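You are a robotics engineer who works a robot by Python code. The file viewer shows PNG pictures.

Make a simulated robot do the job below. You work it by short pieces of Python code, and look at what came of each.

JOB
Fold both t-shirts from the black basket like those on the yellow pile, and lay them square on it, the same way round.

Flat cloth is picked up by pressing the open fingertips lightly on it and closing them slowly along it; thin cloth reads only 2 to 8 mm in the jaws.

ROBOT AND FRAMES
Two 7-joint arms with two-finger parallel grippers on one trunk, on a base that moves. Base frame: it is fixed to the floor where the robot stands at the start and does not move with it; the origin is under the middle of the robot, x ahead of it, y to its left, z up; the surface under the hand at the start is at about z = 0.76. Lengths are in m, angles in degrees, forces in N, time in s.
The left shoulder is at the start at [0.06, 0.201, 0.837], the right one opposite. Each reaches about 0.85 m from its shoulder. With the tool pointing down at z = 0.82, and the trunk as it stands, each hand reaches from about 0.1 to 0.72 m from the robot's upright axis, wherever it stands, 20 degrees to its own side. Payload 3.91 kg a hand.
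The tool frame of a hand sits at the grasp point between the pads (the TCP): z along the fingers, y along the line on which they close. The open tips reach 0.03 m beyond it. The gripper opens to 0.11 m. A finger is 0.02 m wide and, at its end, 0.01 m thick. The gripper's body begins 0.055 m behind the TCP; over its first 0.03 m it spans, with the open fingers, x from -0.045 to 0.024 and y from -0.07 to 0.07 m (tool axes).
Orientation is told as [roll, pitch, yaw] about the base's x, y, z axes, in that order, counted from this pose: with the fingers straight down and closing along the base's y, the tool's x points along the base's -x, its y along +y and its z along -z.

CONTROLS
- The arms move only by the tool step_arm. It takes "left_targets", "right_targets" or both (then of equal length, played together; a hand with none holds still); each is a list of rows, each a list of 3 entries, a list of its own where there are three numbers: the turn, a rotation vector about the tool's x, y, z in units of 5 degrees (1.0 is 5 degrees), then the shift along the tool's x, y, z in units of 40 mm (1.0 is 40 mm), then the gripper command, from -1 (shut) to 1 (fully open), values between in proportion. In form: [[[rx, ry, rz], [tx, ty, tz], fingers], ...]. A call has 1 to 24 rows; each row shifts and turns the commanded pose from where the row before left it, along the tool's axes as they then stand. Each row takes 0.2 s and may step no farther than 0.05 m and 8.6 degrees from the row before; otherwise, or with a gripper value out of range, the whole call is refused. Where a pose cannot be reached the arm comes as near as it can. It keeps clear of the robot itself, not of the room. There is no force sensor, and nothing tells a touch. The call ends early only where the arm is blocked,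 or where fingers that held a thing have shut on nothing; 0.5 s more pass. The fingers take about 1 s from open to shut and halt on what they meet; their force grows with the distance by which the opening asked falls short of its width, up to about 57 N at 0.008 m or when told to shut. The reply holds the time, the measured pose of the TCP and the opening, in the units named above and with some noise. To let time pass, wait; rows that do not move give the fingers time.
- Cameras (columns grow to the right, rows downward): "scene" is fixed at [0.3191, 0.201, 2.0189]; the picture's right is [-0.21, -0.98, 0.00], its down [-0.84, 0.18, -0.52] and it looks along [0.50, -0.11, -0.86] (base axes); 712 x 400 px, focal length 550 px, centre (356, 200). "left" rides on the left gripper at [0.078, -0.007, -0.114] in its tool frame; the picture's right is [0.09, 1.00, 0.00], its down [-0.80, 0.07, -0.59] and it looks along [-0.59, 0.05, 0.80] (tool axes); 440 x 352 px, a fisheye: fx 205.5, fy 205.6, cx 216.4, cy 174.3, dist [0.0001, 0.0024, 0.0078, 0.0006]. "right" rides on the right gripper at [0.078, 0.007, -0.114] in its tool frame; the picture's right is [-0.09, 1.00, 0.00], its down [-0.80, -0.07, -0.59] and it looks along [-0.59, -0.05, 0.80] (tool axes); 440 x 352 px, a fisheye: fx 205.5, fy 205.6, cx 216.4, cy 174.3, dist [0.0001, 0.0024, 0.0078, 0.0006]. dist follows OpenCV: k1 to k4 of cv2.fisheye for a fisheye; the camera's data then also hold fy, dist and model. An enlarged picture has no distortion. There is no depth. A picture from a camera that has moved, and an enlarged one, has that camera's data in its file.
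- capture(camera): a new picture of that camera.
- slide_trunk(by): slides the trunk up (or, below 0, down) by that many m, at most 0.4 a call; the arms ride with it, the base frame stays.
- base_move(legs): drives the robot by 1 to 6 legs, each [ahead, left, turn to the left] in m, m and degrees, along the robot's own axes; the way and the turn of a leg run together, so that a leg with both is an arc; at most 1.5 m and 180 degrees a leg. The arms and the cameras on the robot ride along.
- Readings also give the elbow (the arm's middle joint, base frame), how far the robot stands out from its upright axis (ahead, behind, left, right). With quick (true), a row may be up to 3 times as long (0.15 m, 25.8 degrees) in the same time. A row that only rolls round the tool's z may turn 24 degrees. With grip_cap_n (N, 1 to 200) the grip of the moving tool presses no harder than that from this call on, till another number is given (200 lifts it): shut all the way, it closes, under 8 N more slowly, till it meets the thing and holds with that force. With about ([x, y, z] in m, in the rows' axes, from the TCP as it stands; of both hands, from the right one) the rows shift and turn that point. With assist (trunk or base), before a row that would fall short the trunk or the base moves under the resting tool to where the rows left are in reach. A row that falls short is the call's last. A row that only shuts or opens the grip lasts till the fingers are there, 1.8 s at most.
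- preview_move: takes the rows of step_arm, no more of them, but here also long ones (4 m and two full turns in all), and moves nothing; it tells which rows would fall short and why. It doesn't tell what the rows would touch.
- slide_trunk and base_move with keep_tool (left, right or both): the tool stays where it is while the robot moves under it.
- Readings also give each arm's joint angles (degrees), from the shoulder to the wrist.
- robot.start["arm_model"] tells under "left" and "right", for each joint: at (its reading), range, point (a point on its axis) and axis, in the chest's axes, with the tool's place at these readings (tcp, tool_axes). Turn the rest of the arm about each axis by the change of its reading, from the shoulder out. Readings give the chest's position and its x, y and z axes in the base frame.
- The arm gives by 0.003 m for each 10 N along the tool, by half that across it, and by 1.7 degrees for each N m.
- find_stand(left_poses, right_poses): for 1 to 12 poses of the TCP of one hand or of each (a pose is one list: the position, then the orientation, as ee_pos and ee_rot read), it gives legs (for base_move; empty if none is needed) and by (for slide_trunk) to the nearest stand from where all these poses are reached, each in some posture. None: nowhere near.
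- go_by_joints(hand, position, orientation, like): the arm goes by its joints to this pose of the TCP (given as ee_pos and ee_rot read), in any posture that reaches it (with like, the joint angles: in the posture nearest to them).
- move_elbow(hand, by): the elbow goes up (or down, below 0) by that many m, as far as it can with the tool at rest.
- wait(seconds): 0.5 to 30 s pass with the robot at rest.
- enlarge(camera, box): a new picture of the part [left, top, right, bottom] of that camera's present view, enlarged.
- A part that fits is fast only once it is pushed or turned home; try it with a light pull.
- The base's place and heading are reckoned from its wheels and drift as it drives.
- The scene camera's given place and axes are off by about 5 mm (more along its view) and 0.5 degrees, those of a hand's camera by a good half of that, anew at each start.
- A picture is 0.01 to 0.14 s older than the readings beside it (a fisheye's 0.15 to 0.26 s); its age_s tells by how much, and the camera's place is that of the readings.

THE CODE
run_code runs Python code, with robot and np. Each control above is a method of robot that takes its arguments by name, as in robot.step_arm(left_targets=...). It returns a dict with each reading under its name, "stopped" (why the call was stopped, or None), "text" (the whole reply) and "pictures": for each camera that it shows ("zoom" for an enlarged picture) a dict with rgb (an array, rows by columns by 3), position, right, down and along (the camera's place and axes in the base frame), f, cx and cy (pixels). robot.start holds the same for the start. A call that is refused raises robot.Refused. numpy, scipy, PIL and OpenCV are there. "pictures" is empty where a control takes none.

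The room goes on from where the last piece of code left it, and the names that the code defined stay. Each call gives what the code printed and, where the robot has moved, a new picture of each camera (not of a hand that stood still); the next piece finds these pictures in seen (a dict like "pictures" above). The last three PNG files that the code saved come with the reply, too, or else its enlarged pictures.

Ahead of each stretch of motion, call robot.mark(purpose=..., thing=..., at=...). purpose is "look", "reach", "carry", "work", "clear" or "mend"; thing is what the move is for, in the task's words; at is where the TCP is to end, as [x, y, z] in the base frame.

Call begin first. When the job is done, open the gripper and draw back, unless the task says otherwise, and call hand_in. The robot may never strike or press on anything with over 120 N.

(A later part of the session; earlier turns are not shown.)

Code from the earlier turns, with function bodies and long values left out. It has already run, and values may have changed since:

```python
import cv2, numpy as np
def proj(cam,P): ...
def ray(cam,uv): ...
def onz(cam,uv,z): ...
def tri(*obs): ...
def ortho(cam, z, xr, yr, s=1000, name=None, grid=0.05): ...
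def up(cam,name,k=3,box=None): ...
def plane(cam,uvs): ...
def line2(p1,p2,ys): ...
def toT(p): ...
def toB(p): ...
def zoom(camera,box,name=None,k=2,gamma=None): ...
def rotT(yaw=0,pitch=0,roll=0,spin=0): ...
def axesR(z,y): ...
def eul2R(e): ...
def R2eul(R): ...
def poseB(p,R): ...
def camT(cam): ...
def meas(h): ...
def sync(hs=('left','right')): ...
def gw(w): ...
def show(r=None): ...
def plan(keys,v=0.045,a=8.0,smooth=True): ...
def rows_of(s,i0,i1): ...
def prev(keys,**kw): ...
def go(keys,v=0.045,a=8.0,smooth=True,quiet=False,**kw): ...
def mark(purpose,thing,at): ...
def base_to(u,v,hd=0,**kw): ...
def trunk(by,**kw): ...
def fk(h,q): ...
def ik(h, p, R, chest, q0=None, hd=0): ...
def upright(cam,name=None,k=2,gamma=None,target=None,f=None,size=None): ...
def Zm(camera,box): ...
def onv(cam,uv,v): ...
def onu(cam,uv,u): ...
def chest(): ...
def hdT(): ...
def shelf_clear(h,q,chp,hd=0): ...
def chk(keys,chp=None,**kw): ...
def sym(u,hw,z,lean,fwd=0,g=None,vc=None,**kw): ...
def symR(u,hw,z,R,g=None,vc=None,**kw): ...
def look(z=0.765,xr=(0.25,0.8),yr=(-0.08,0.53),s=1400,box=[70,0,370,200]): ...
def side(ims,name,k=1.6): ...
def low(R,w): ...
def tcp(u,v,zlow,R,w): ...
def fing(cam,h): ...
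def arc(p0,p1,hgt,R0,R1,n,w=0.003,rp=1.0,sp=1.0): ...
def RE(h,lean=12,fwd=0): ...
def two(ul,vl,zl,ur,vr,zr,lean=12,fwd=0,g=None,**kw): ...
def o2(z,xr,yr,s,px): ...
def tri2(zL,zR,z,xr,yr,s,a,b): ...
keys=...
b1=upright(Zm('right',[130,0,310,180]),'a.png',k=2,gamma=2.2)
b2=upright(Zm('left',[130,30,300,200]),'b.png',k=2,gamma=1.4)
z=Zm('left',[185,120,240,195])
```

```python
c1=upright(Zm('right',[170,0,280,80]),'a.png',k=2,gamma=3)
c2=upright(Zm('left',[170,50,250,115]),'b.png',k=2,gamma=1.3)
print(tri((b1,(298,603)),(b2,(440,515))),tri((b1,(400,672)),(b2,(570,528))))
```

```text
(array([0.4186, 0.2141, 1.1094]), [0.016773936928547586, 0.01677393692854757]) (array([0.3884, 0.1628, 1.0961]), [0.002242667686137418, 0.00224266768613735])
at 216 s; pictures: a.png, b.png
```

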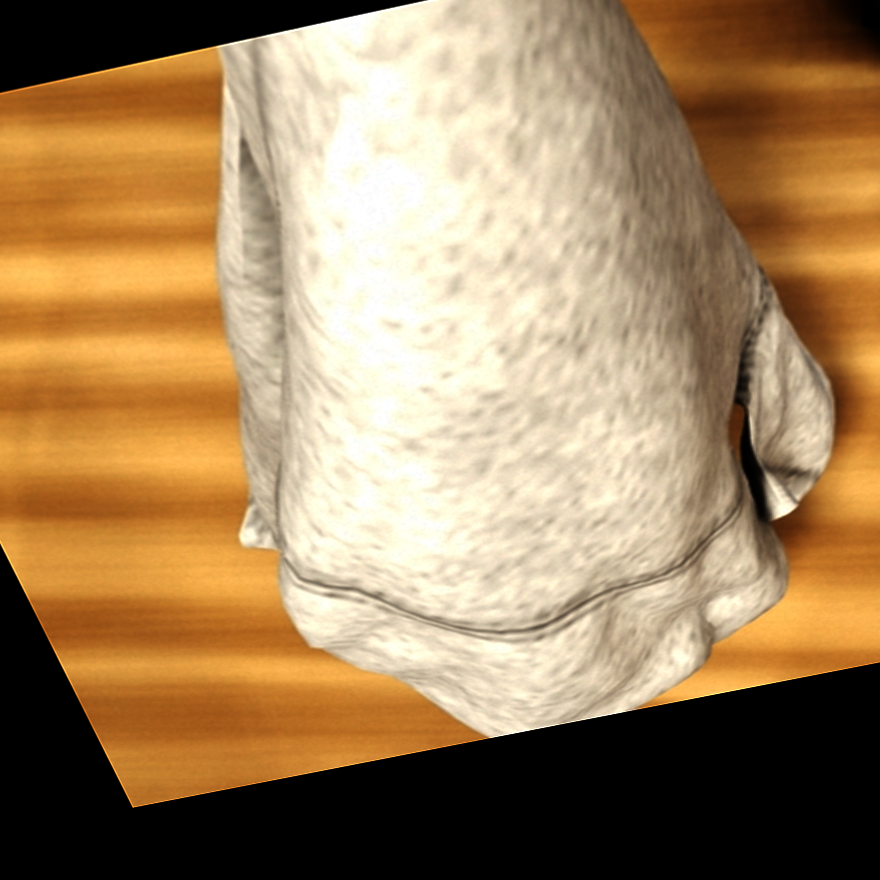

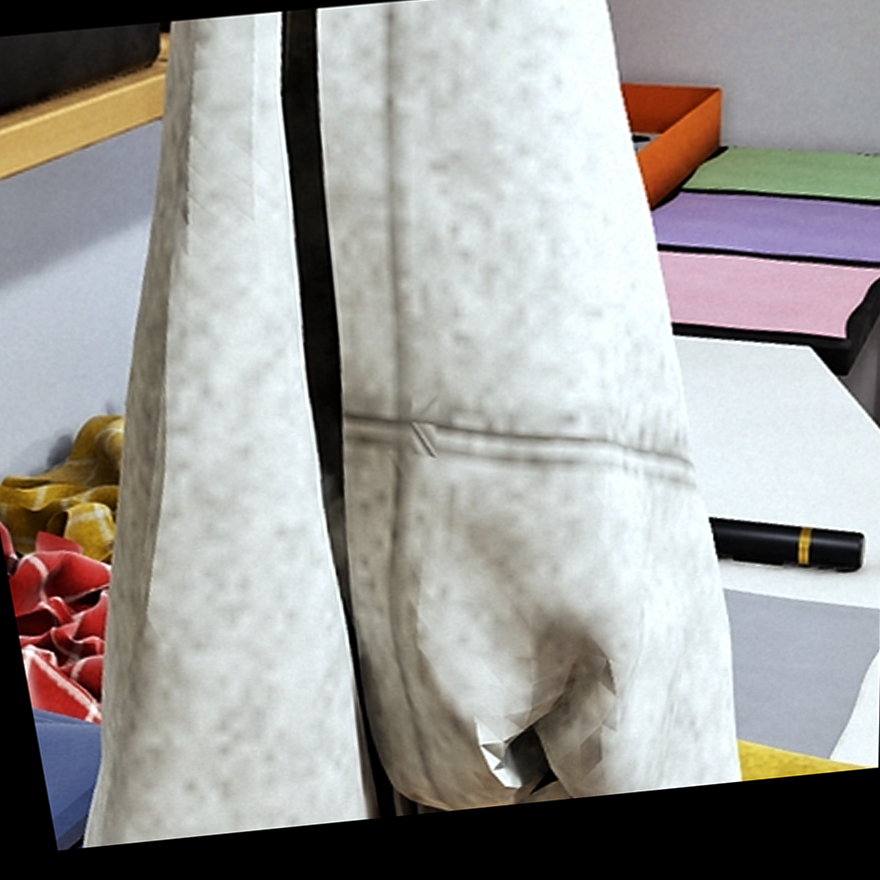

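```python
print(onv(c2,(345,428),0.205),onv(c2,(345,428),0.19))
mark('reach','hem corner of the white t-shirt',[0.41,0.18,1.12])
Rl=rotT(yaw=-84,pitch=80)
keys=[dict(right=([0.45,0.15,1.37],rotT(pitch=10,spin=75),None),left=(np.array([0.41,0.18,1.125])-0.12*Rl[:,2],Rl,gw(0.04)),a=6)]
chk(keys)
go(keys)
```

```text
[0.4435 0.205  1.1083] [0.4489 0.19   1.1033]
left rows 11 shelf clear 0.294 ik err 0 0 q end [ -18.   24.  -32.  123.   76.   79. -146.] elb/wrist [[0.21, 0.5, 1.44], [0.38, 0.5, 1.18]]
right rows 11 shelf clear 0.304 ik err 0 0 q end [-64.  26. -44.  59.  -5. 100. -55.] elb/wrist [[0.14, 0.04, 1.47], [0.41, 0.15, 1.57]]
t 218.9 stopped None base [0.0153 0.2306] 10.1 chest z 1.1379
  left [0.3982 0.297  1.1454] z [ 0.1  -0.98 -0.17] y [ 0.99  0.1  -0.  ] w 0.0396 err [ 0.0005 -0.0005 -0.0004] 0.2 elb [0.21 0.5  1.44] q [-17.7, 23.6, -32.0, 123.0, 75.5, 78.6, -146.2]
  right [0.451  0.1496 1.3697] z [ 0.18 -0.   -0.98] y [-0.95  0.26 -0.17] w 0.0008 err [ 0.001  -0.0004 -0.0003] 0.2 elb [0.14 0.04 1.47] q [-62.8, 24.8, -41.6, 59.7, -6.3, 99.8, -54.2]
at 219 s; pictures: scene, right, left
```

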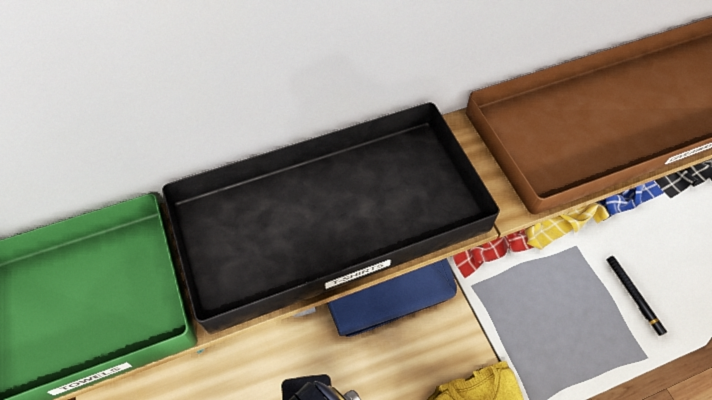

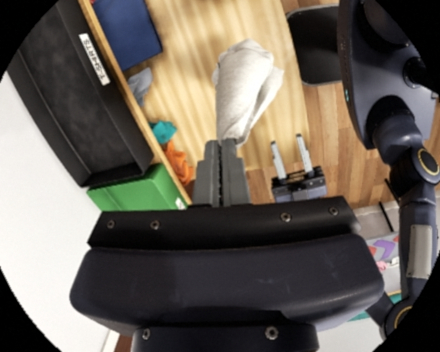

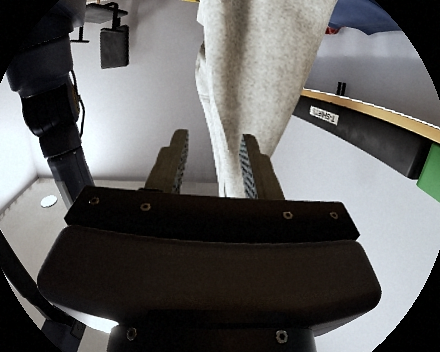

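```python
c2=upright(Zm('left',[155,60,285,190]),'a.png',k=2,gamma=1.2)
c1=upright(Zm('right',[165,20,285,130]),'b.png',k=2,gamma=2.5)
```

```text
at 220 s; pictures: a.png, b.png
```

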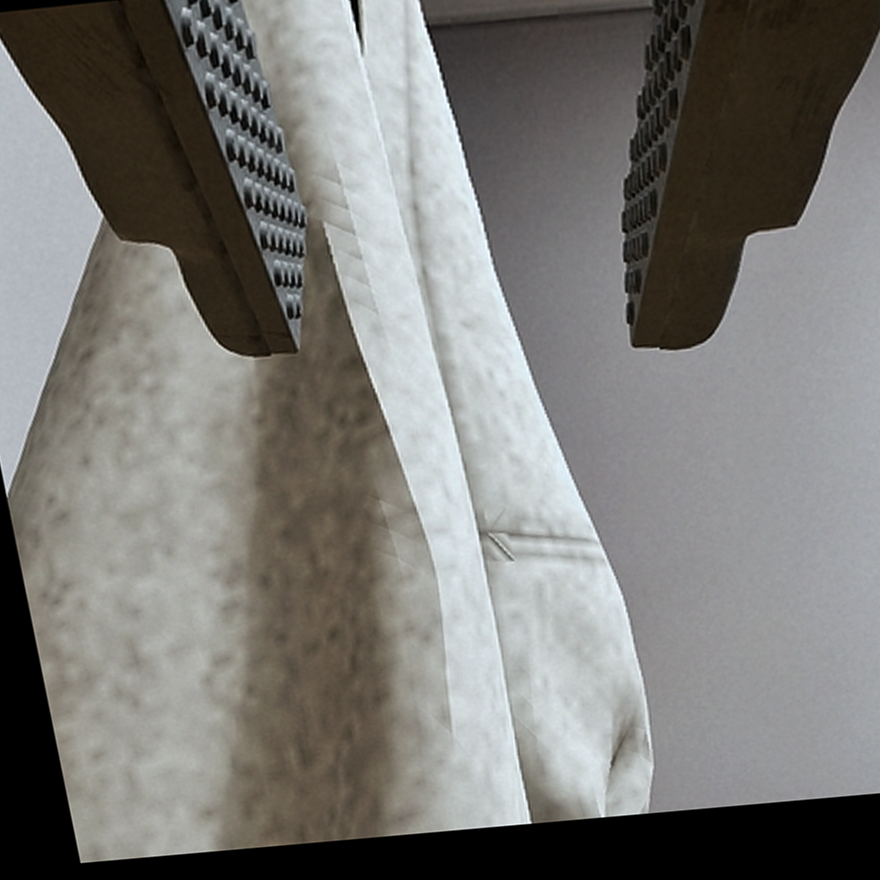

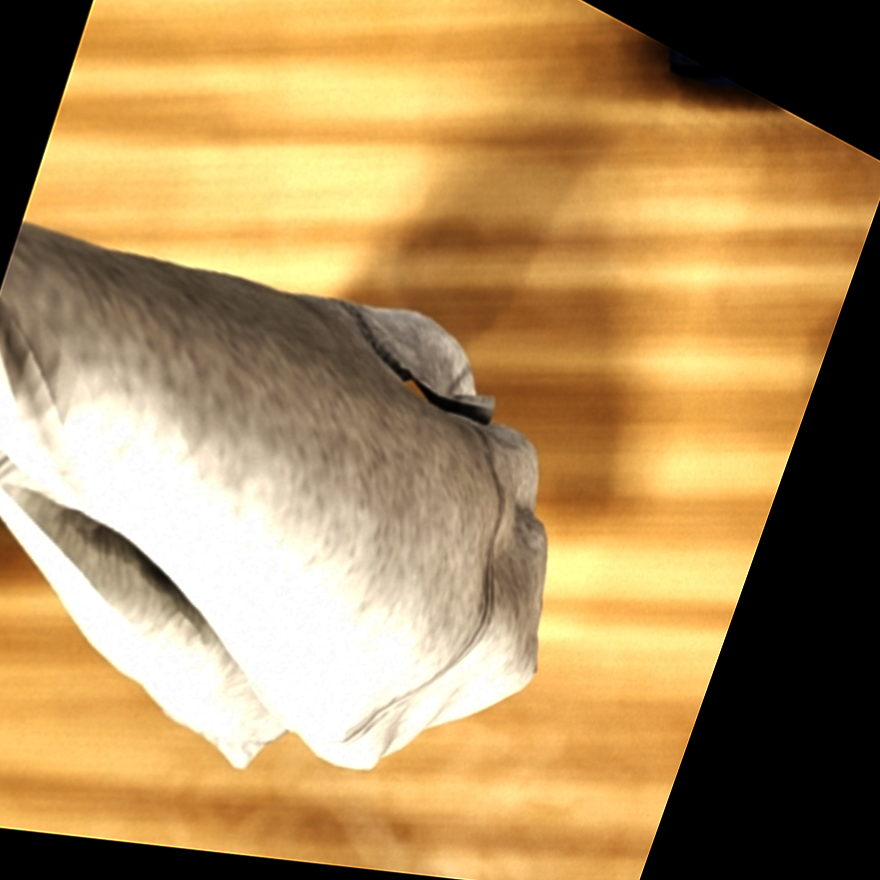

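```python
go([dict(right=([0.44,0.15,1.37],rotT(pitch=12,spin=43),None),a=6)])
```

```text
t 222.4 stopped None base [0.0153 0.2306] 10.1 chest z 1.137
  left [0.3982 0.2971 1.1455] z [ 0.1  -0.98 -0.17] y [ 0.99  0.1  -0.  ] w 0.0396 err [ 0.0006 -0.0004 -0.0003] 0.2 elb [0.2  0.5  1.44] q [-17.8, 23.5, -32.0, 123.0, 75.4, 78.6, -146.0]
  right [0.4402 0.1499 1.3696] z [ 0.2  -0.   -0.98] y [-0.67  0.73 -0.14] w 0.0008 err [ 0.0002 -0.0001 -0.0004] 0.4 elb [0.12 0.04 1.47] q [-70.3, 23.9, -49.6, 63.2, -5.2, 97.5, -22.5]
at 222 s; pictures: scene, right
```

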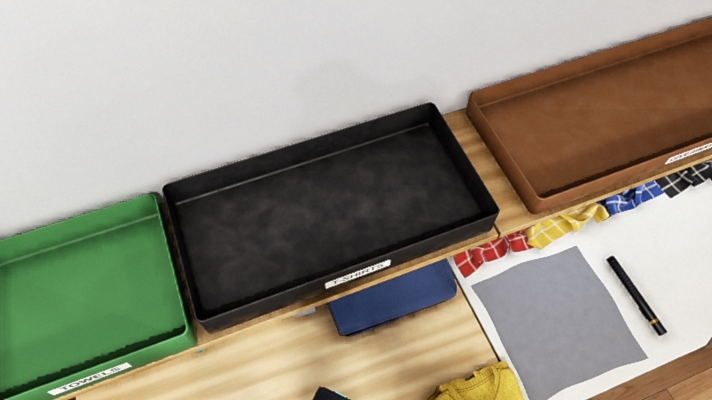

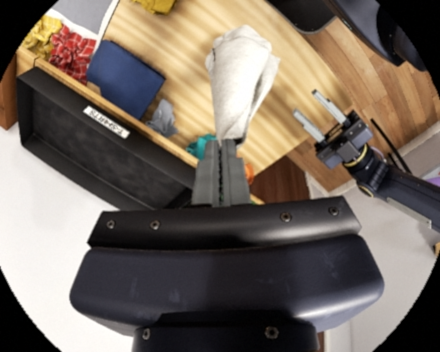

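```python
c2=upright(Zm('left',[155,60,285,190]),'a.png',k=2,gamma=1.2)
c1=upright(Zm('right',[165,20,285,130]),'b.png',k=2,gamma=2.5)
```

```text
at 224 s; pictures: a.png, b.png
```

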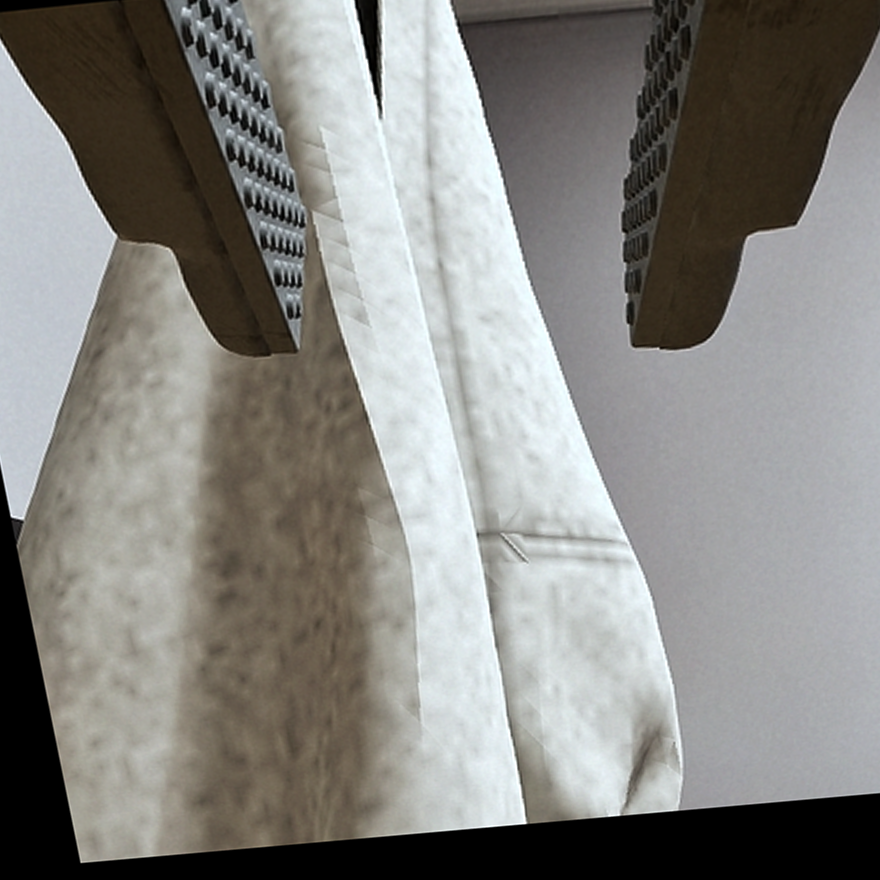

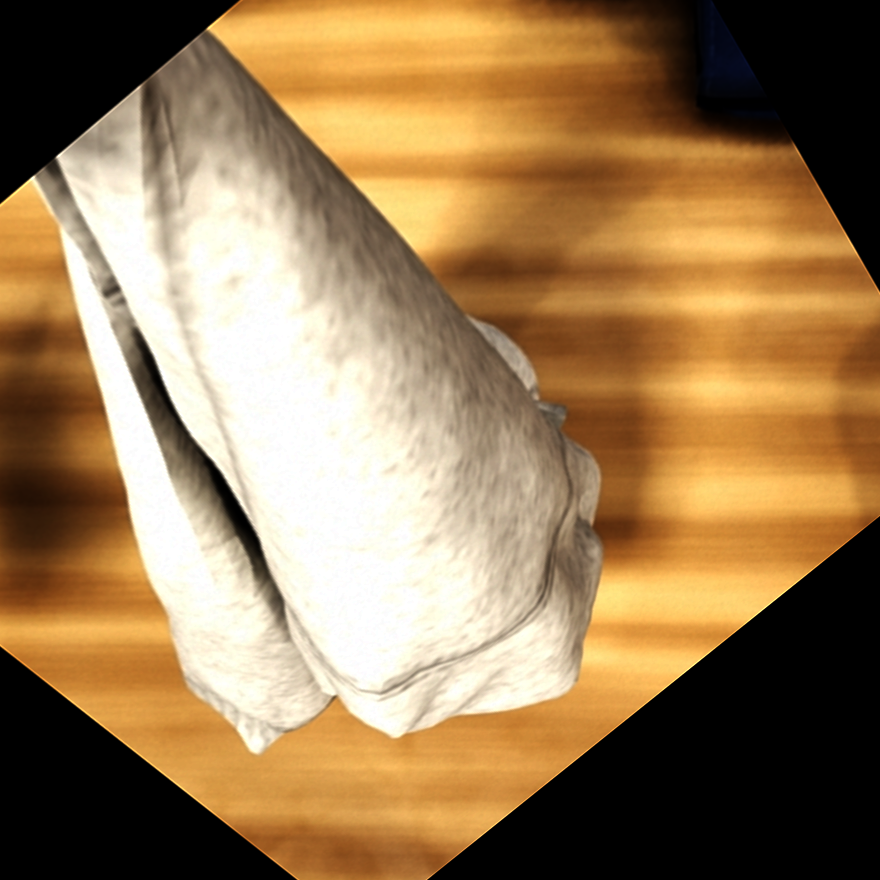

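```python
c2=upright(Zm('left',[155,60,285,190]),'a.png',k=1.6,gamma=1.2)
c1=upright(Zm('right',[165,20,285,130]),'b.png',k=1.6,gamma=2.5)
```

```text
at 224 s; pictures: a.png, b.png
```

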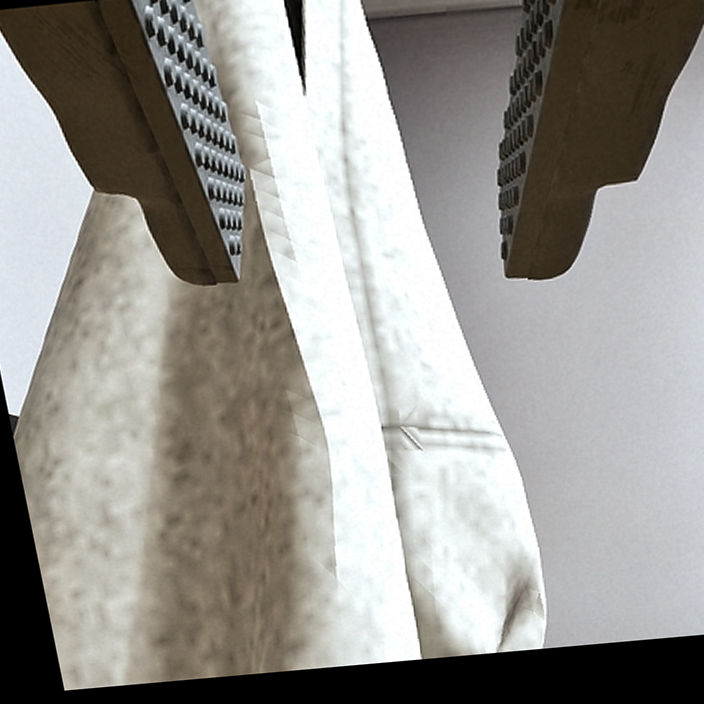

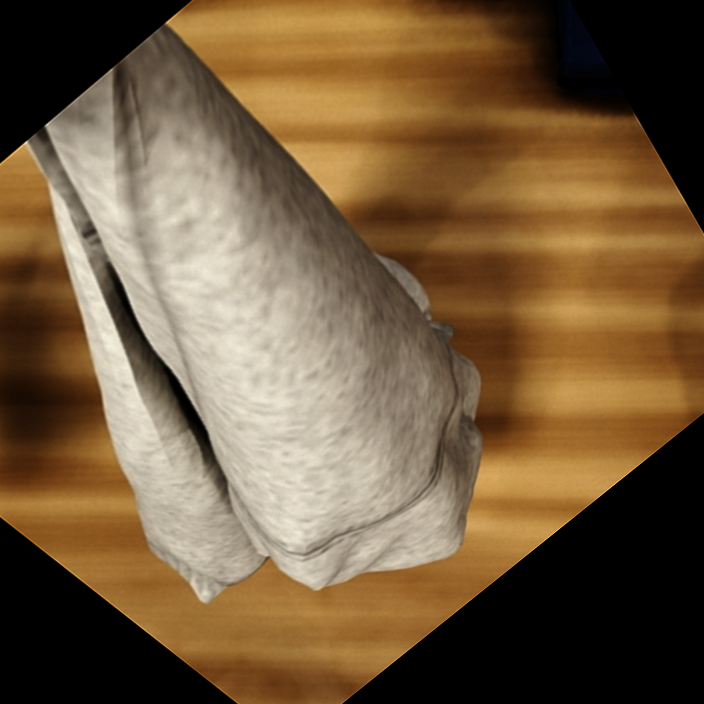

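```python
go([dict(right=([0.425,0.15,1.37],rotT(pitch=12,spin=17),None),a=5)])
```

```text
t 225.2 stopped None base [0.0153 0.2306] 10.1 chest z 1.137
  left [0.3981 0.2971 1.1455] z [ 0.1  -0.98 -0.17] y [ 0.99  0.1  -0.  ] w 0.0396 err [ 0.0005 -0.0004 -0.0003] 0.1 elb [0.2  0.5  1.44] q [-17.8, 23.5, -32.0, 123.0, 75.4, 78.6, -146.0]
  right [0.4251 0.1497 1.3691] z [ 0.21 -0.   -0.98] y [-0.29  0.96 -0.06] w 0.0008 err [ 0.0001 -0.0003 -0.0009] 0.2 elb [0.11 0.04 1.47] q [-76.1, 22.6, -54.5, 66.3, -5.1, 96.9, 4.2]
at 225 s; pictures: scene, right
```

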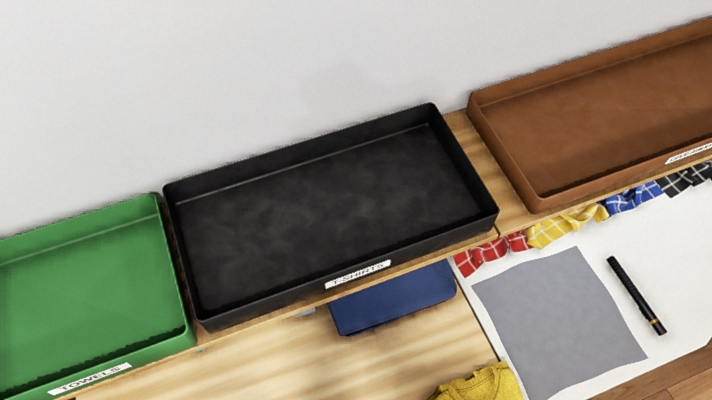

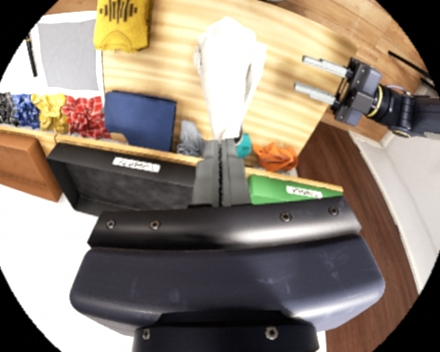

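```python
c2=upright(Zm('left',[155,60,285,190]),'a.png',k=2,gamma=1.4)
c1=upright(Zm('right',[175,20,295,130]),'b.png',k=2,gamma=2.5)
```

```text
at 226 s; pictures: a.png, b.png
```

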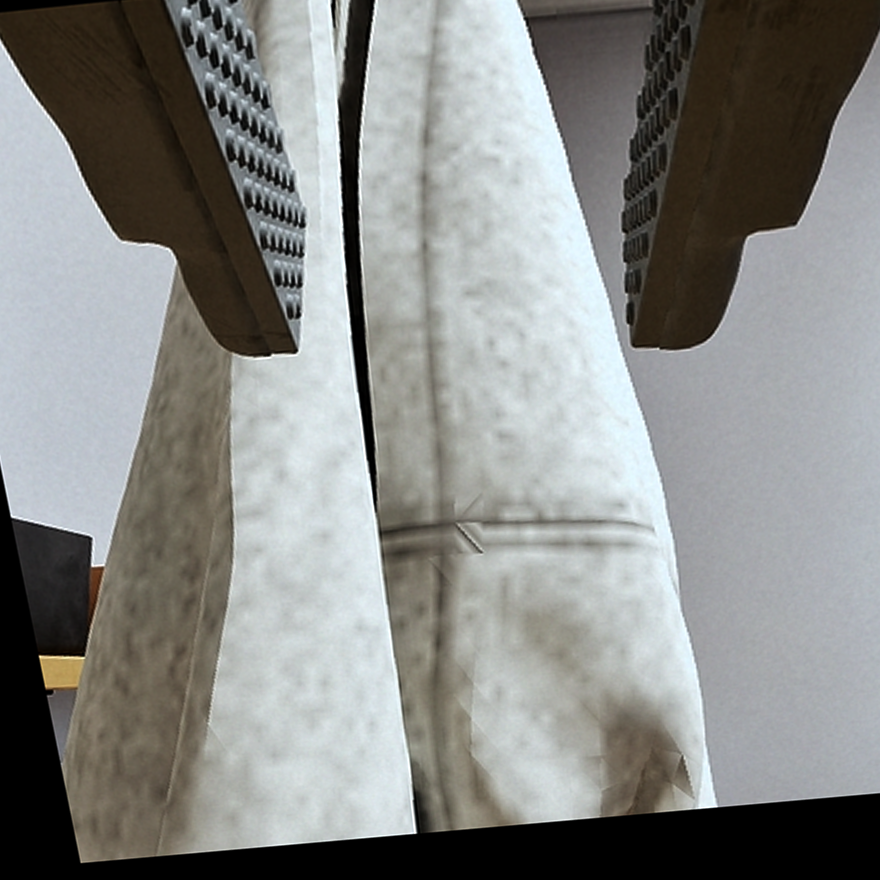

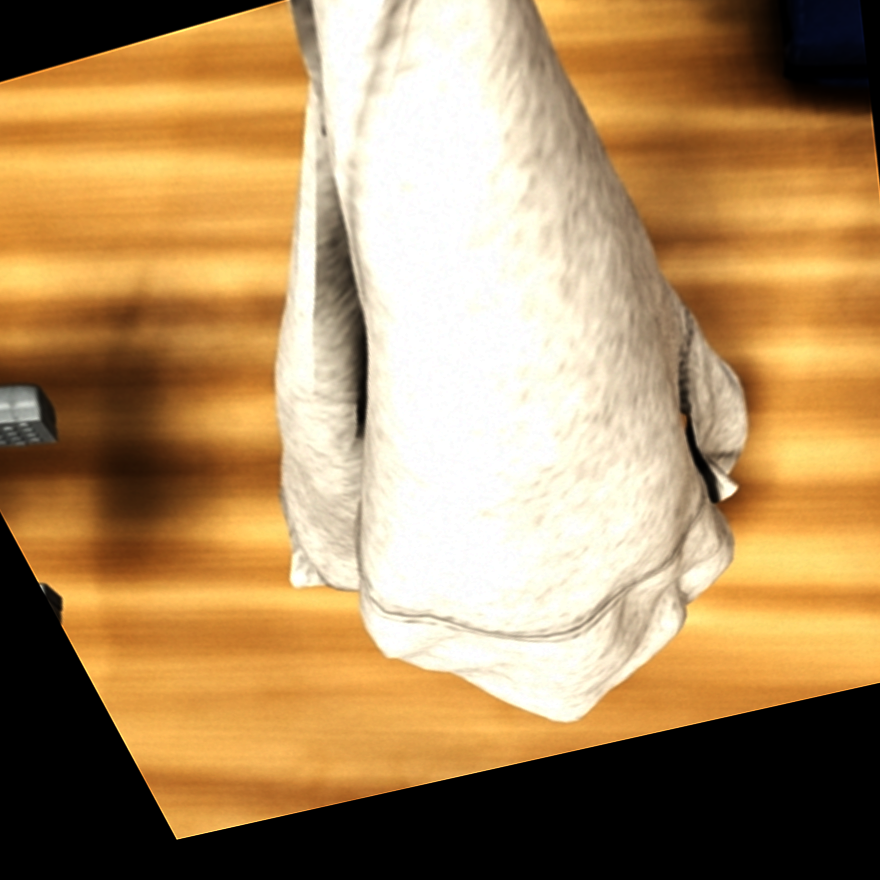

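```python
for a in[(380,540),(440,537),(520,534),(600,535),(655,542)]:
    best=min(((tri((c2,a),(c1,b)),b) for b in[(360,570),(362,595),(380,610),(410,617),(440,621),(470,629),(500,635),(540,638),(580,630)]),key=lambda t:t[0][1][0])
    print(a,best)
for b in[(362,595),(410,617),(470,629),(540,638),(620,597),(700,520)]: print(b,onz(c1,b,1.115))
print(c2['position'],[onv(c2,(380,540),v) for v in(0.18,0.19,0.2,0.21)])
print([onv(c2,(360,300),v) for v in(0.18,0.19,0.2)])
```

```text
(380, 540) ((array([0.4074, 0.2041, 1.1072]), [0.015226547208615092, 0.015226547208615302]), (360, 570))
(440, 537) ((array([0.4021, 0.202 , 1.1091]), [0.010176129303914478, 0.010176129303914505]), (360, 570))
(520, 534) ((array([0.3949, 0.1999, 1.1112]), [0.003342661212675847, 0.0033426612126757904]), (360, 570))
(600, 535) ((array([0.3845, 0.1987, 1.1117]), [0.000322931602947493, 0.00032293160294732135]), (362, 595))
(655, 542) ((array([0.3741, 0.1425, 1.1158]), [0.0001700220941467027, 0.00017002209414669996]), (580, 630))
(362, 595) [0.3843 0.1981 1.115 ]
(410, 617) [0.3784 0.1856 1.115 ]
(470, 629) [0.3751 0.1702 1.115 ]
(540, 638) [0.3725 0.1526 1.115 ]
(620, 597) [0.3825 0.1323 1.115 ]
(700, 520) [0.4017 0.1115 1.115 ]
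[0.3779 0.4205 1.0885] [array([0.4275, 0.18  , 1.1133]), array([0.4255, 0.19  , 1.1123]), array([0.4234, 0.2   , 1.1113]), array([0.4213, 0.21  , 1.1102])]
[array([0.4321, 0.18  , 1.1623]), array([0.4298, 0.19  , 1.1593]), array([0.4276, 0.2   , 1.1562])]
at 226 s; pictures: none, as the robot has not moved
```

```python
Rl=rotT(yaw=-103,pitch=84)
def farface(u,v,z,R,w): return np.array([u,v,z])-0.028*R[:,2]-w/2*R[:,1]
w=0.04
keys=[dict(left=(farface(0.405,0.245,1.115,Rl,w),Rl,gw(w)),v=0.025),dict(left=(farface(0.404,0.210,1.112,Rl,w),Rl,None),v=0.015),dict(left=(farface(0.428,0.206,1.112,Rl,w),Rl,None),v=0.01)]
chk(keys)
go(keys)
c2=upright(Zm('left',[155,80,285,200]),'a.png',k=2,gamma=1.2)
c1=upright(Zm('right',[195,10,305,120]),'b.png',k=2,gamma=2.5)
```

```text
left rows 9 shelf clear 0.227 ik err 0 0 q end [ -17.   42.  -24.  107.   73.   89. -147.] elb/wrist [[0.29, 0.45, 1.4], [0.46, 0.44, 1.14]]
t 228.0 stopped None base [0.0153 0.2306] 10.1 chest z 1.1377
  left [0.4151 0.2365 1.1147] z [-0.22 -0.97 -0.1 ] y [ 0.97 -0.22 -0.  ] w 0.0396 err [ 0.0004 -0.0011 -0.0002] 0.0 elb [0.29 0.45 1.4 ] q [-18.5, 41.8, -25.4, 107.8, 73.2, 89.6, -147.5]
  right [0.4254 0.1494 1.3693] z [ 0.21 -0.   -0.98] y [-0.29  0.96 -0.06] w 0.0008 err [ 0.0004 -0.0006 -0.0007] 0.3 elb [0.1  0.04 1.47] q [-76.9, 22.9, -55.9, 66.5, -4.5, 96.9, 3.7]
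at 228 s; pictures: scene, left, a.png, b.png
```

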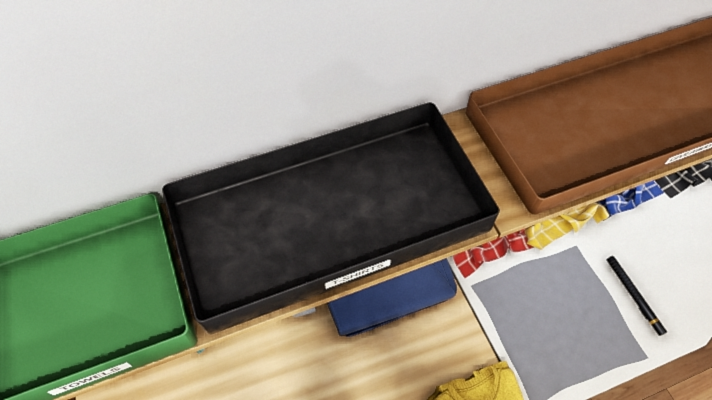

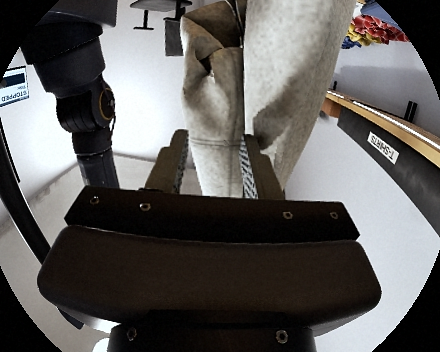

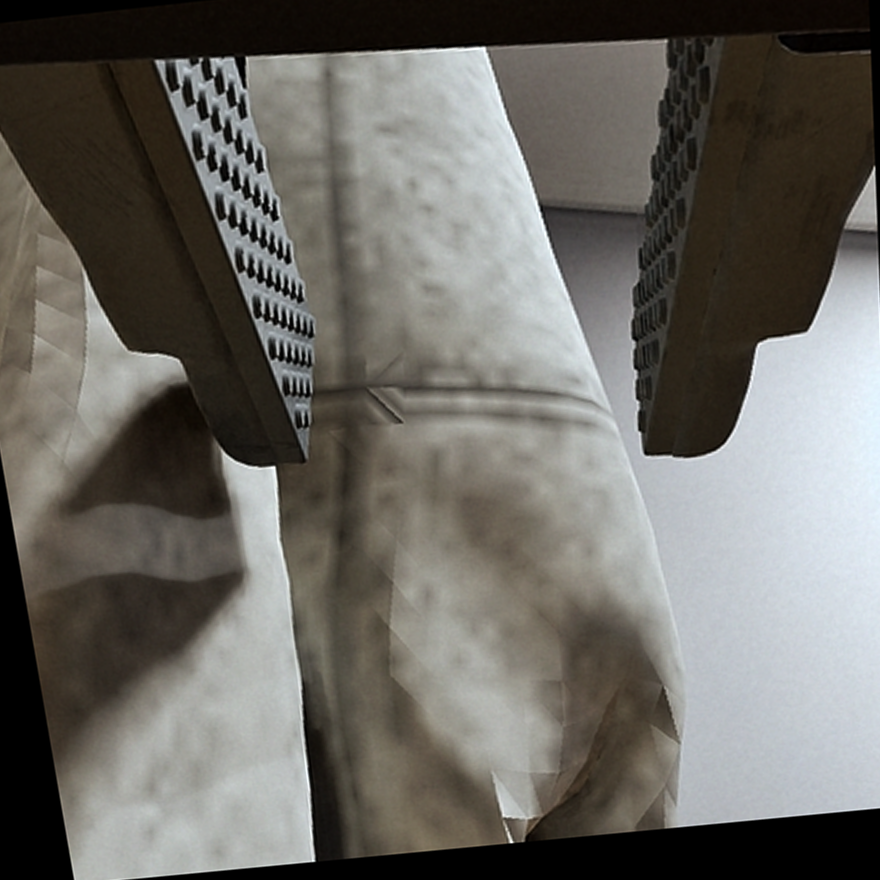

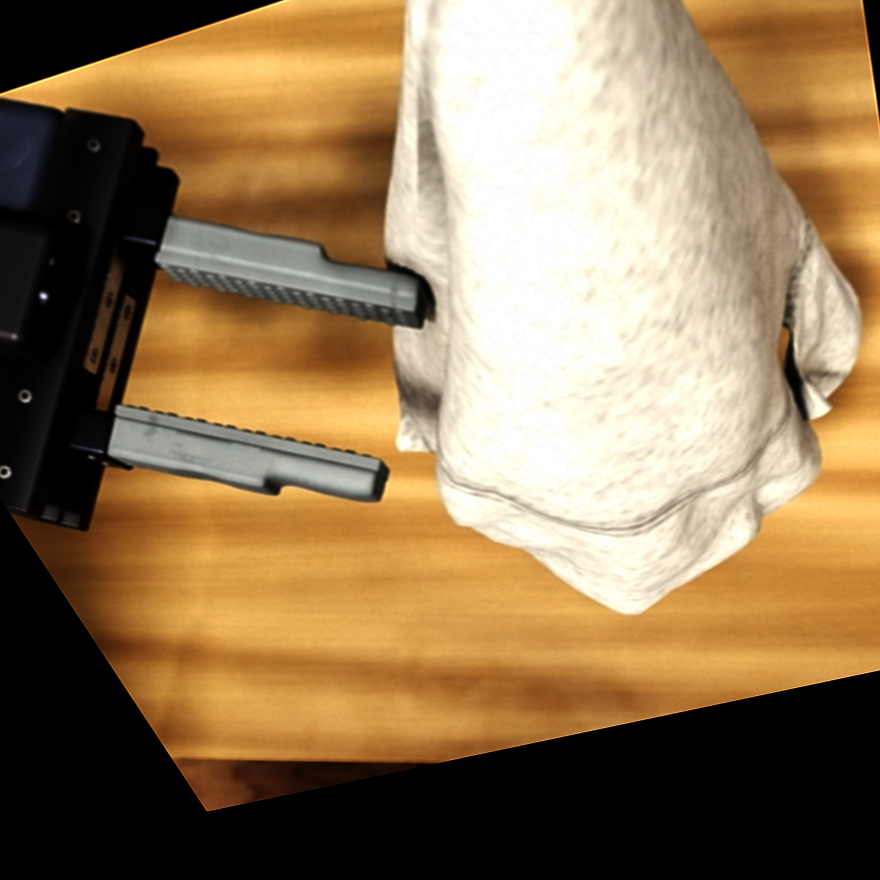

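```python
w=0.046
keys=[dict(left=(farface(0.432,0.195,1.114,Rl,w),Rl,gw(w)),n=2),dict(left=(farface(0.430,0.168,1.113,Rl,w),Rl,None),v=0.01)]
go(keys)
c2=upright(Zm('left',[155,80,285,200]),'a.png',k=1.8,gamma=1.0)
c1=upright(Zm('right',[195,10,305,120]),'b.png',k=1.8,gamma=2.5)
```

```text
t 231.1 stopped None base [0.0153 0.2306] 10.1 chest z 1.1377
  left [0.4143 0.1998 1.1153] z [-0.22 -0.97 -0.1 ] y [ 0.97 -0.22 -0.  ] w 0.0456 err [ 0.0005 -0.0005 -0.0006] 0.1 elb [0.29 0.43 1.4 ] q [-21.4, 43.1, -22.5, 107.8, 77.0, 85.5, -146.6]
  right [0.4252 0.1494 1.3693] z [ 0.21 -0.   -0.98] y [-0.29  0.96 -0.06] w 0.0008 err [ 0.0002 -0.0006 -0.0007] 0.3 elb [0.1  0.04 1.47] q [-76.9, 22.9, -55.9, 66.4, -4.5, 96.9, 3.7]
at 232 s; pictures: scene, left, a.png, b.png
```

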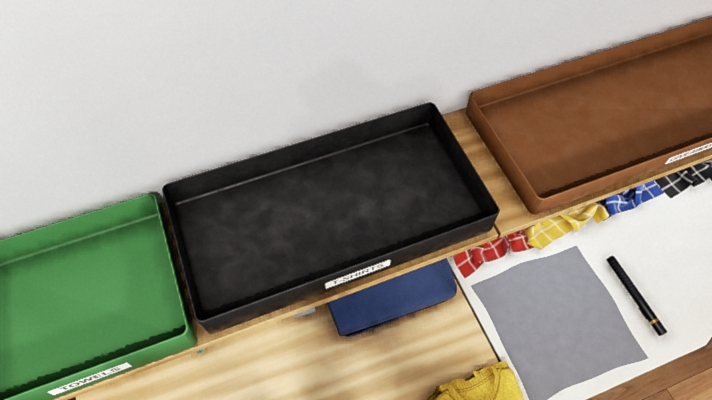

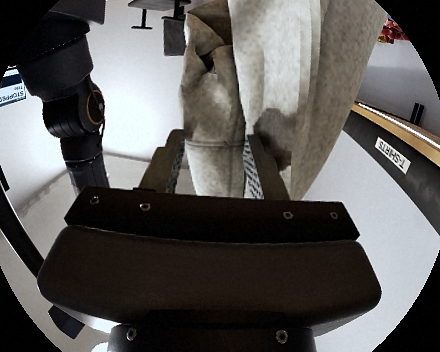

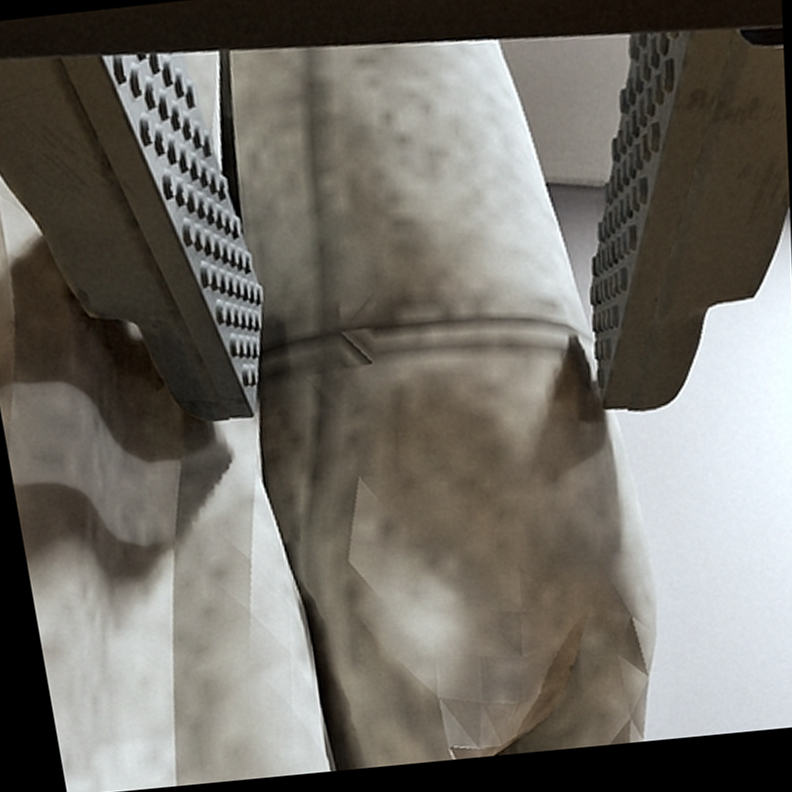

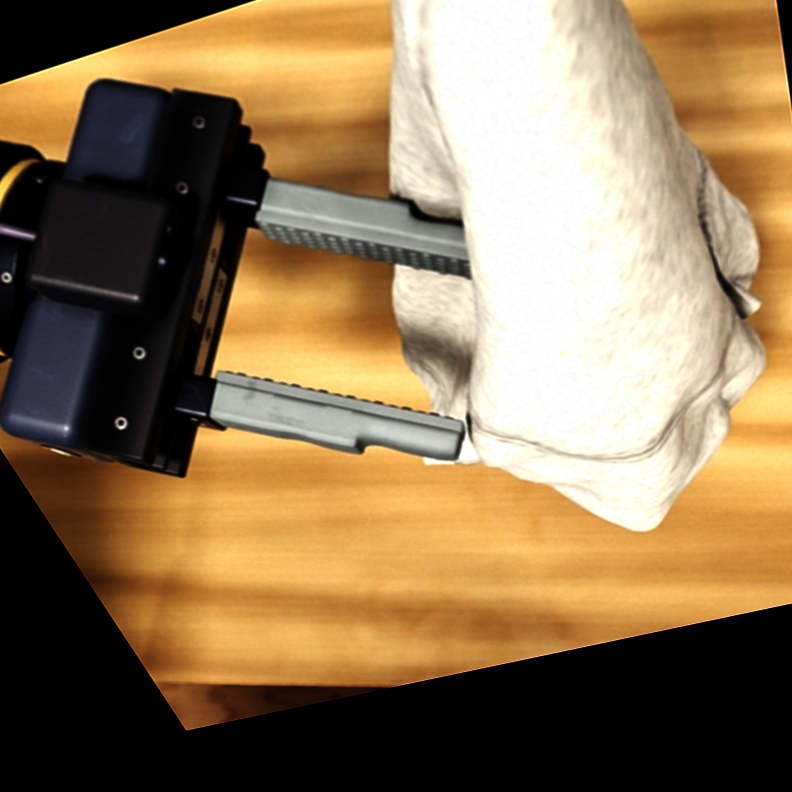

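```python
w=0.072
keys=[dict(left=(farface(0.431,0.168,1.114,Rl,w),Rl,gw(w)),n=3),dict(left=(farface(0.430,0.150,1.116,Rl,w),Rl,None),n=3)]
go(keys)
c2=upright(Zm('left',[150,80,290,200]),'a.png',k=1.8,gamma=1.0)
c1=upright(Zm('right',[185,10,295,120]),'b.png',k=1.8,gamma=2.5)
```

```text
t 234.3 stopped None base [0.0153 0.2306] 10.1 chest z 1.1377
  left [0.4013 0.1846 1.118 ] z [-0.22 -0.97 -0.1 ] y [ 0.97 -0.22 -0.  ] w 0.0717 err [ 0.0002 -0.0006 -0.0009] 0.2 elb [0.28 0.43 1.4 ] q [-23.1, 42.2, -21.1, 110.3, 78.7, 83.0, -147.3]
  right [0.4252 0.1493 1.3693] z [ 0.21 -0.   -0.98] y [-0.29  0.96 -0.06] w 0.0008 err [ 0.0002 -0.0007 -0.0007] 0.3 elb [0.1  0.04 1.47] q [-76.9, 22.9, -55.9, 66.4, -4.5, 96.9, 3.7]
at 235 s; pictures: scene, left, a.png, b.png
```

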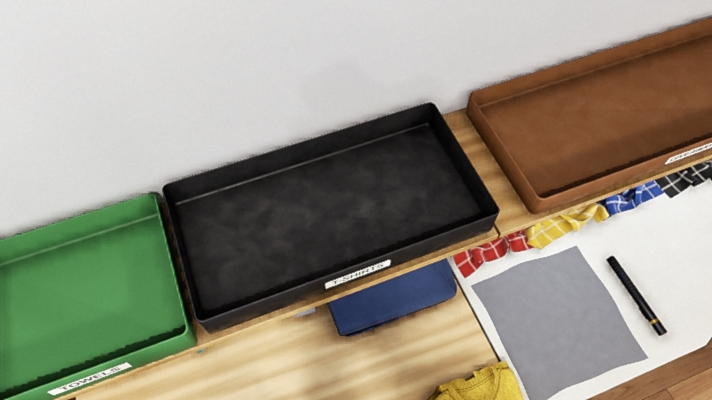

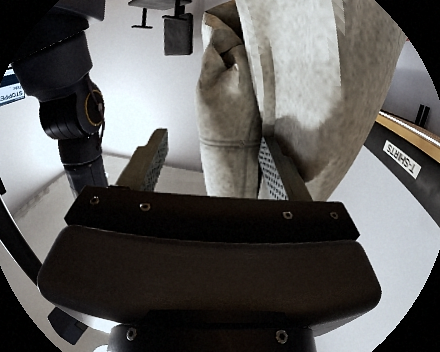

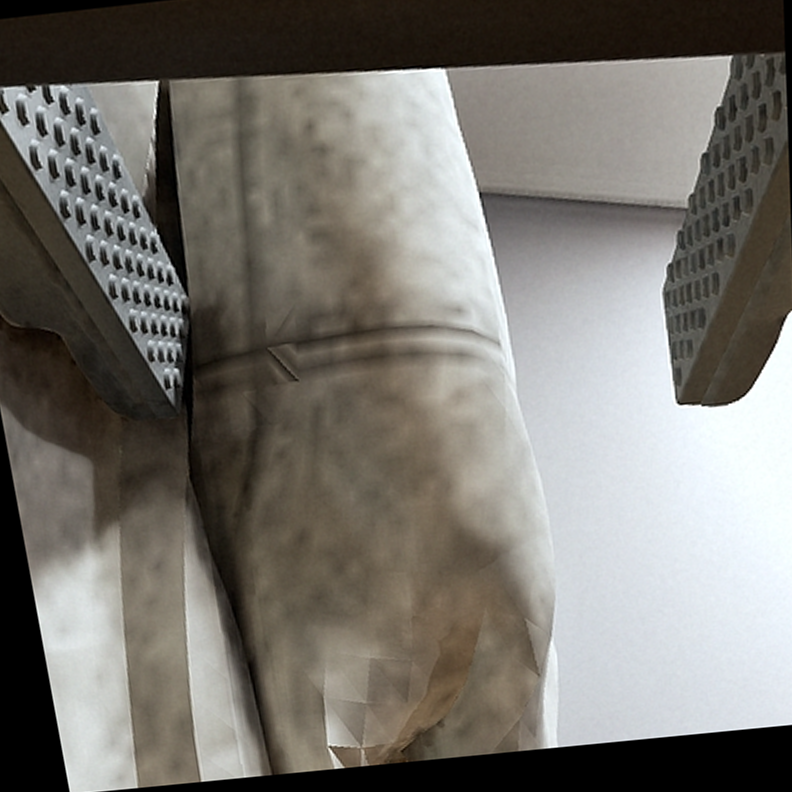

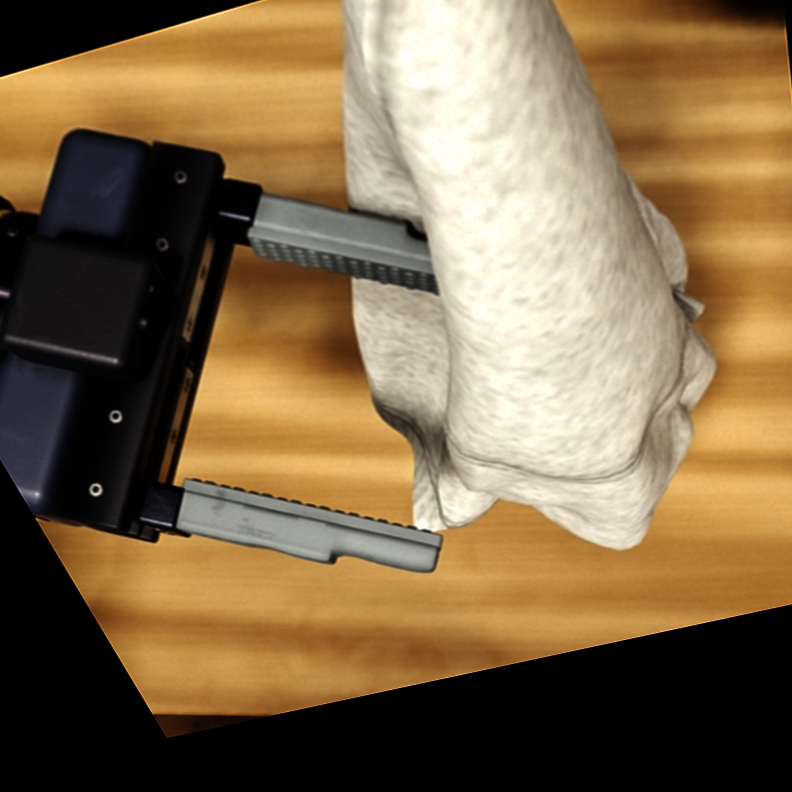

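```python
Rl2=rotT(yaw=-80,pitch=84); Rl3=rotT(yaw=-84,pitch=84)
keys=[dict(left=(farface(0.429,0.147,1.114,Rl2,0.072),Rl2,gw(0.072)),n=4),
      dict(left=(farface(0.428,0.146,1.114,Rl2,0.066),Rl2,gw(0.05)),n=1),
      dict(left=(farface(0.424,0.143,1.114,Rl3,0.012),Rl3,-1),n=5),dict(left=(farface(0.423,0.143,1.114,Rl3,0.003),None,-1),n=2)]
go(keys,smooth=False)
c2=upright(Zm('left',[150,60,290,200]),'a.png',k=1.8,gamma=1.0)
c1=upright(Zm('right',[185,10,295,120]),'b.png',k=1.8,gamma=2.5)
```

```text
t 238.7 stopped None base [0.0153 0.2306] 10.1 chest z 1.138
  left [0.4186 0.1699 1.116 ] z [ 0.11 -0.99 -0.11] y [ 0.99  0.11 -0.  ] w 0.0027 err [-0.     -0.0007 -0.0009] 0.2 elb [0.27 0.43 1.42] q [-25.9, 38.9, -19.9, 120.3, 99.2, 70.9, -155.8]
  right [0.4252 0.1493 1.3693] z [ 0.21 -0.   -0.98] y [-0.29  0.96 -0.06] w 0.0008 err [ 0.0002 -0.0007 -0.0007] 0.3 elb [0.1  0.04 1.48] q [-76.8, 22.9, -55.9, 66.5, -4.5, 96.8, 3.7]
at 239 s; pictures: scene, left, a.png, b.png
```

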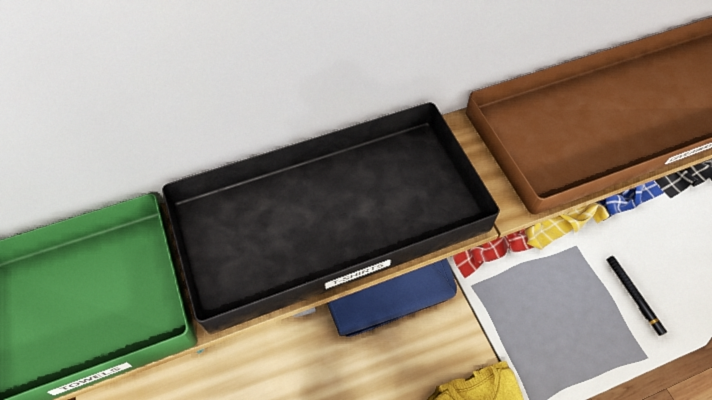

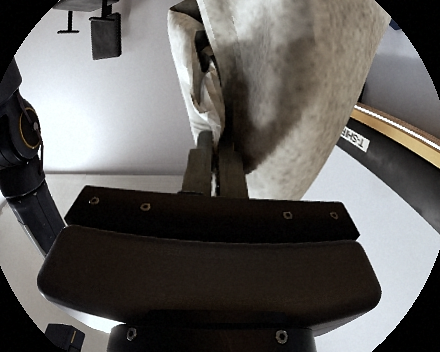

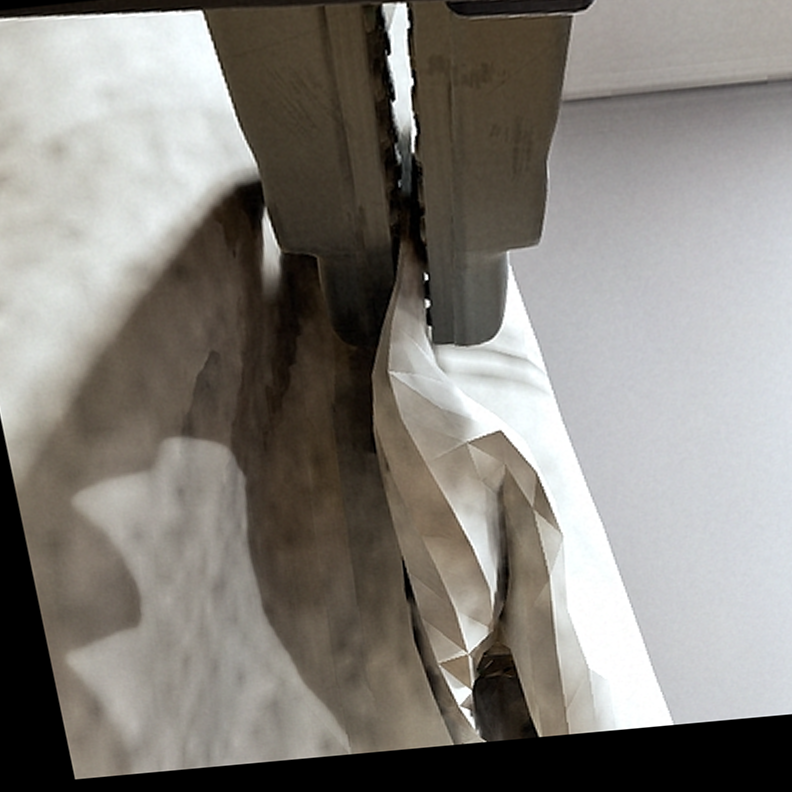

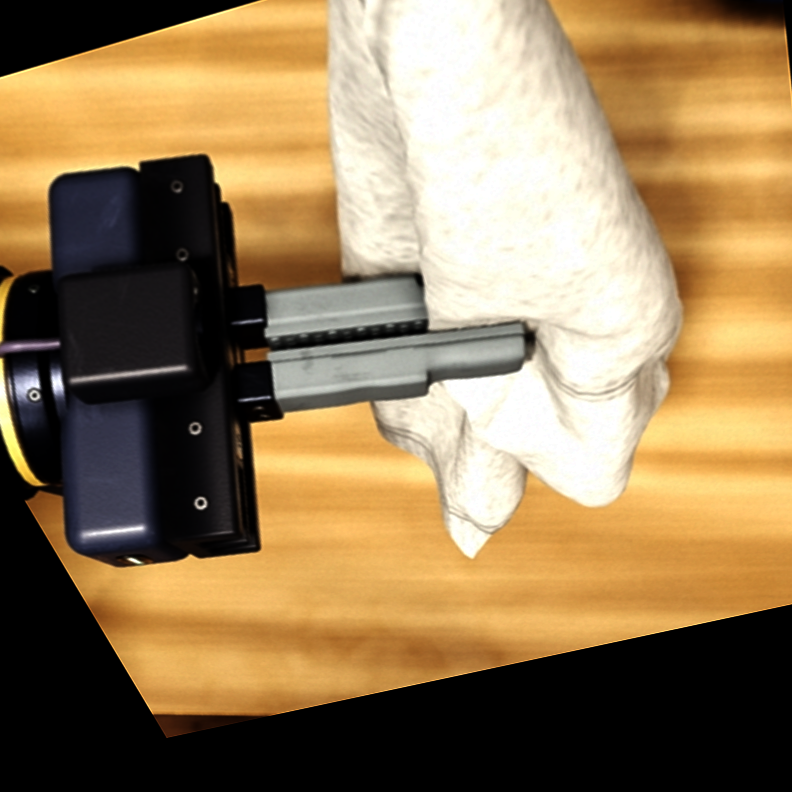

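```python
mark('work','white t-shirt: open it out by its hem corners',[0.40,0.0,1.18])
keys=[dict(left=([0.41,0.27,1.20],rotT(yaw=-82,pitch=72),None),right=([0.425,0.14,1.37],None,-1),v=0.035),
      dict(left=([0.41,0.31,1.29],rotT(yaw=-82,pitch=58),None),right=([0.425,0.13,1.37],None,-1),v=0.035),
      dict(right=([0.425,0.12,1.375],None,gw(0.05)),left=([0.41,0.31,1.33],rotT(yaw=-82,pitch=50),None),n=3),
      dict(right=([0.41,0.04,1.34],rotT(yaw=50,pitch=35),gw(0.06)),left=([0.42,0.30,1.39],rotT(yaw=-82,pitch=35),None)),
      dict(right=([0.40,0.0,1.18],rotT(yaw=80,pitch=72),None),left=([0.42,0.29,1.40],rotT(yaw=-82,pitch=22),None))]
r=prev(keys)
if 'every row' in r['text']: go(keys)
```

```text
22 rows: every row is in reach
t 244.7 stopped None base [0.0153 0.2306] 10.1 chest z 1.1371
  left [0.4207 0.289  1.3989] z [ 0.05 -0.37 -0.93] y [0.99 0.14 0.  ] w 0.0027 err [ 0.0007 -0.001  -0.0011] 0.2 elb [0.14 0.47 1.47] q [-49.9, 17.2, -25.8, 59.3, 7.7, 101.5, -55.3]
  right [ 0.4005 -0.002   1.1796] z [ 0.16  0.94 -0.31] y [-0.99  0.17 -0.  ] w 0.0585 err [ 0.0005 -0.002  -0.0004] 0.1 elb [ 0.09 -0.31  1.16] q [-92.8, -66.5, -72.8, 108.7, -19.5, 65.6, -62.4]
at 245 s; pictures: scene, right, left
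```

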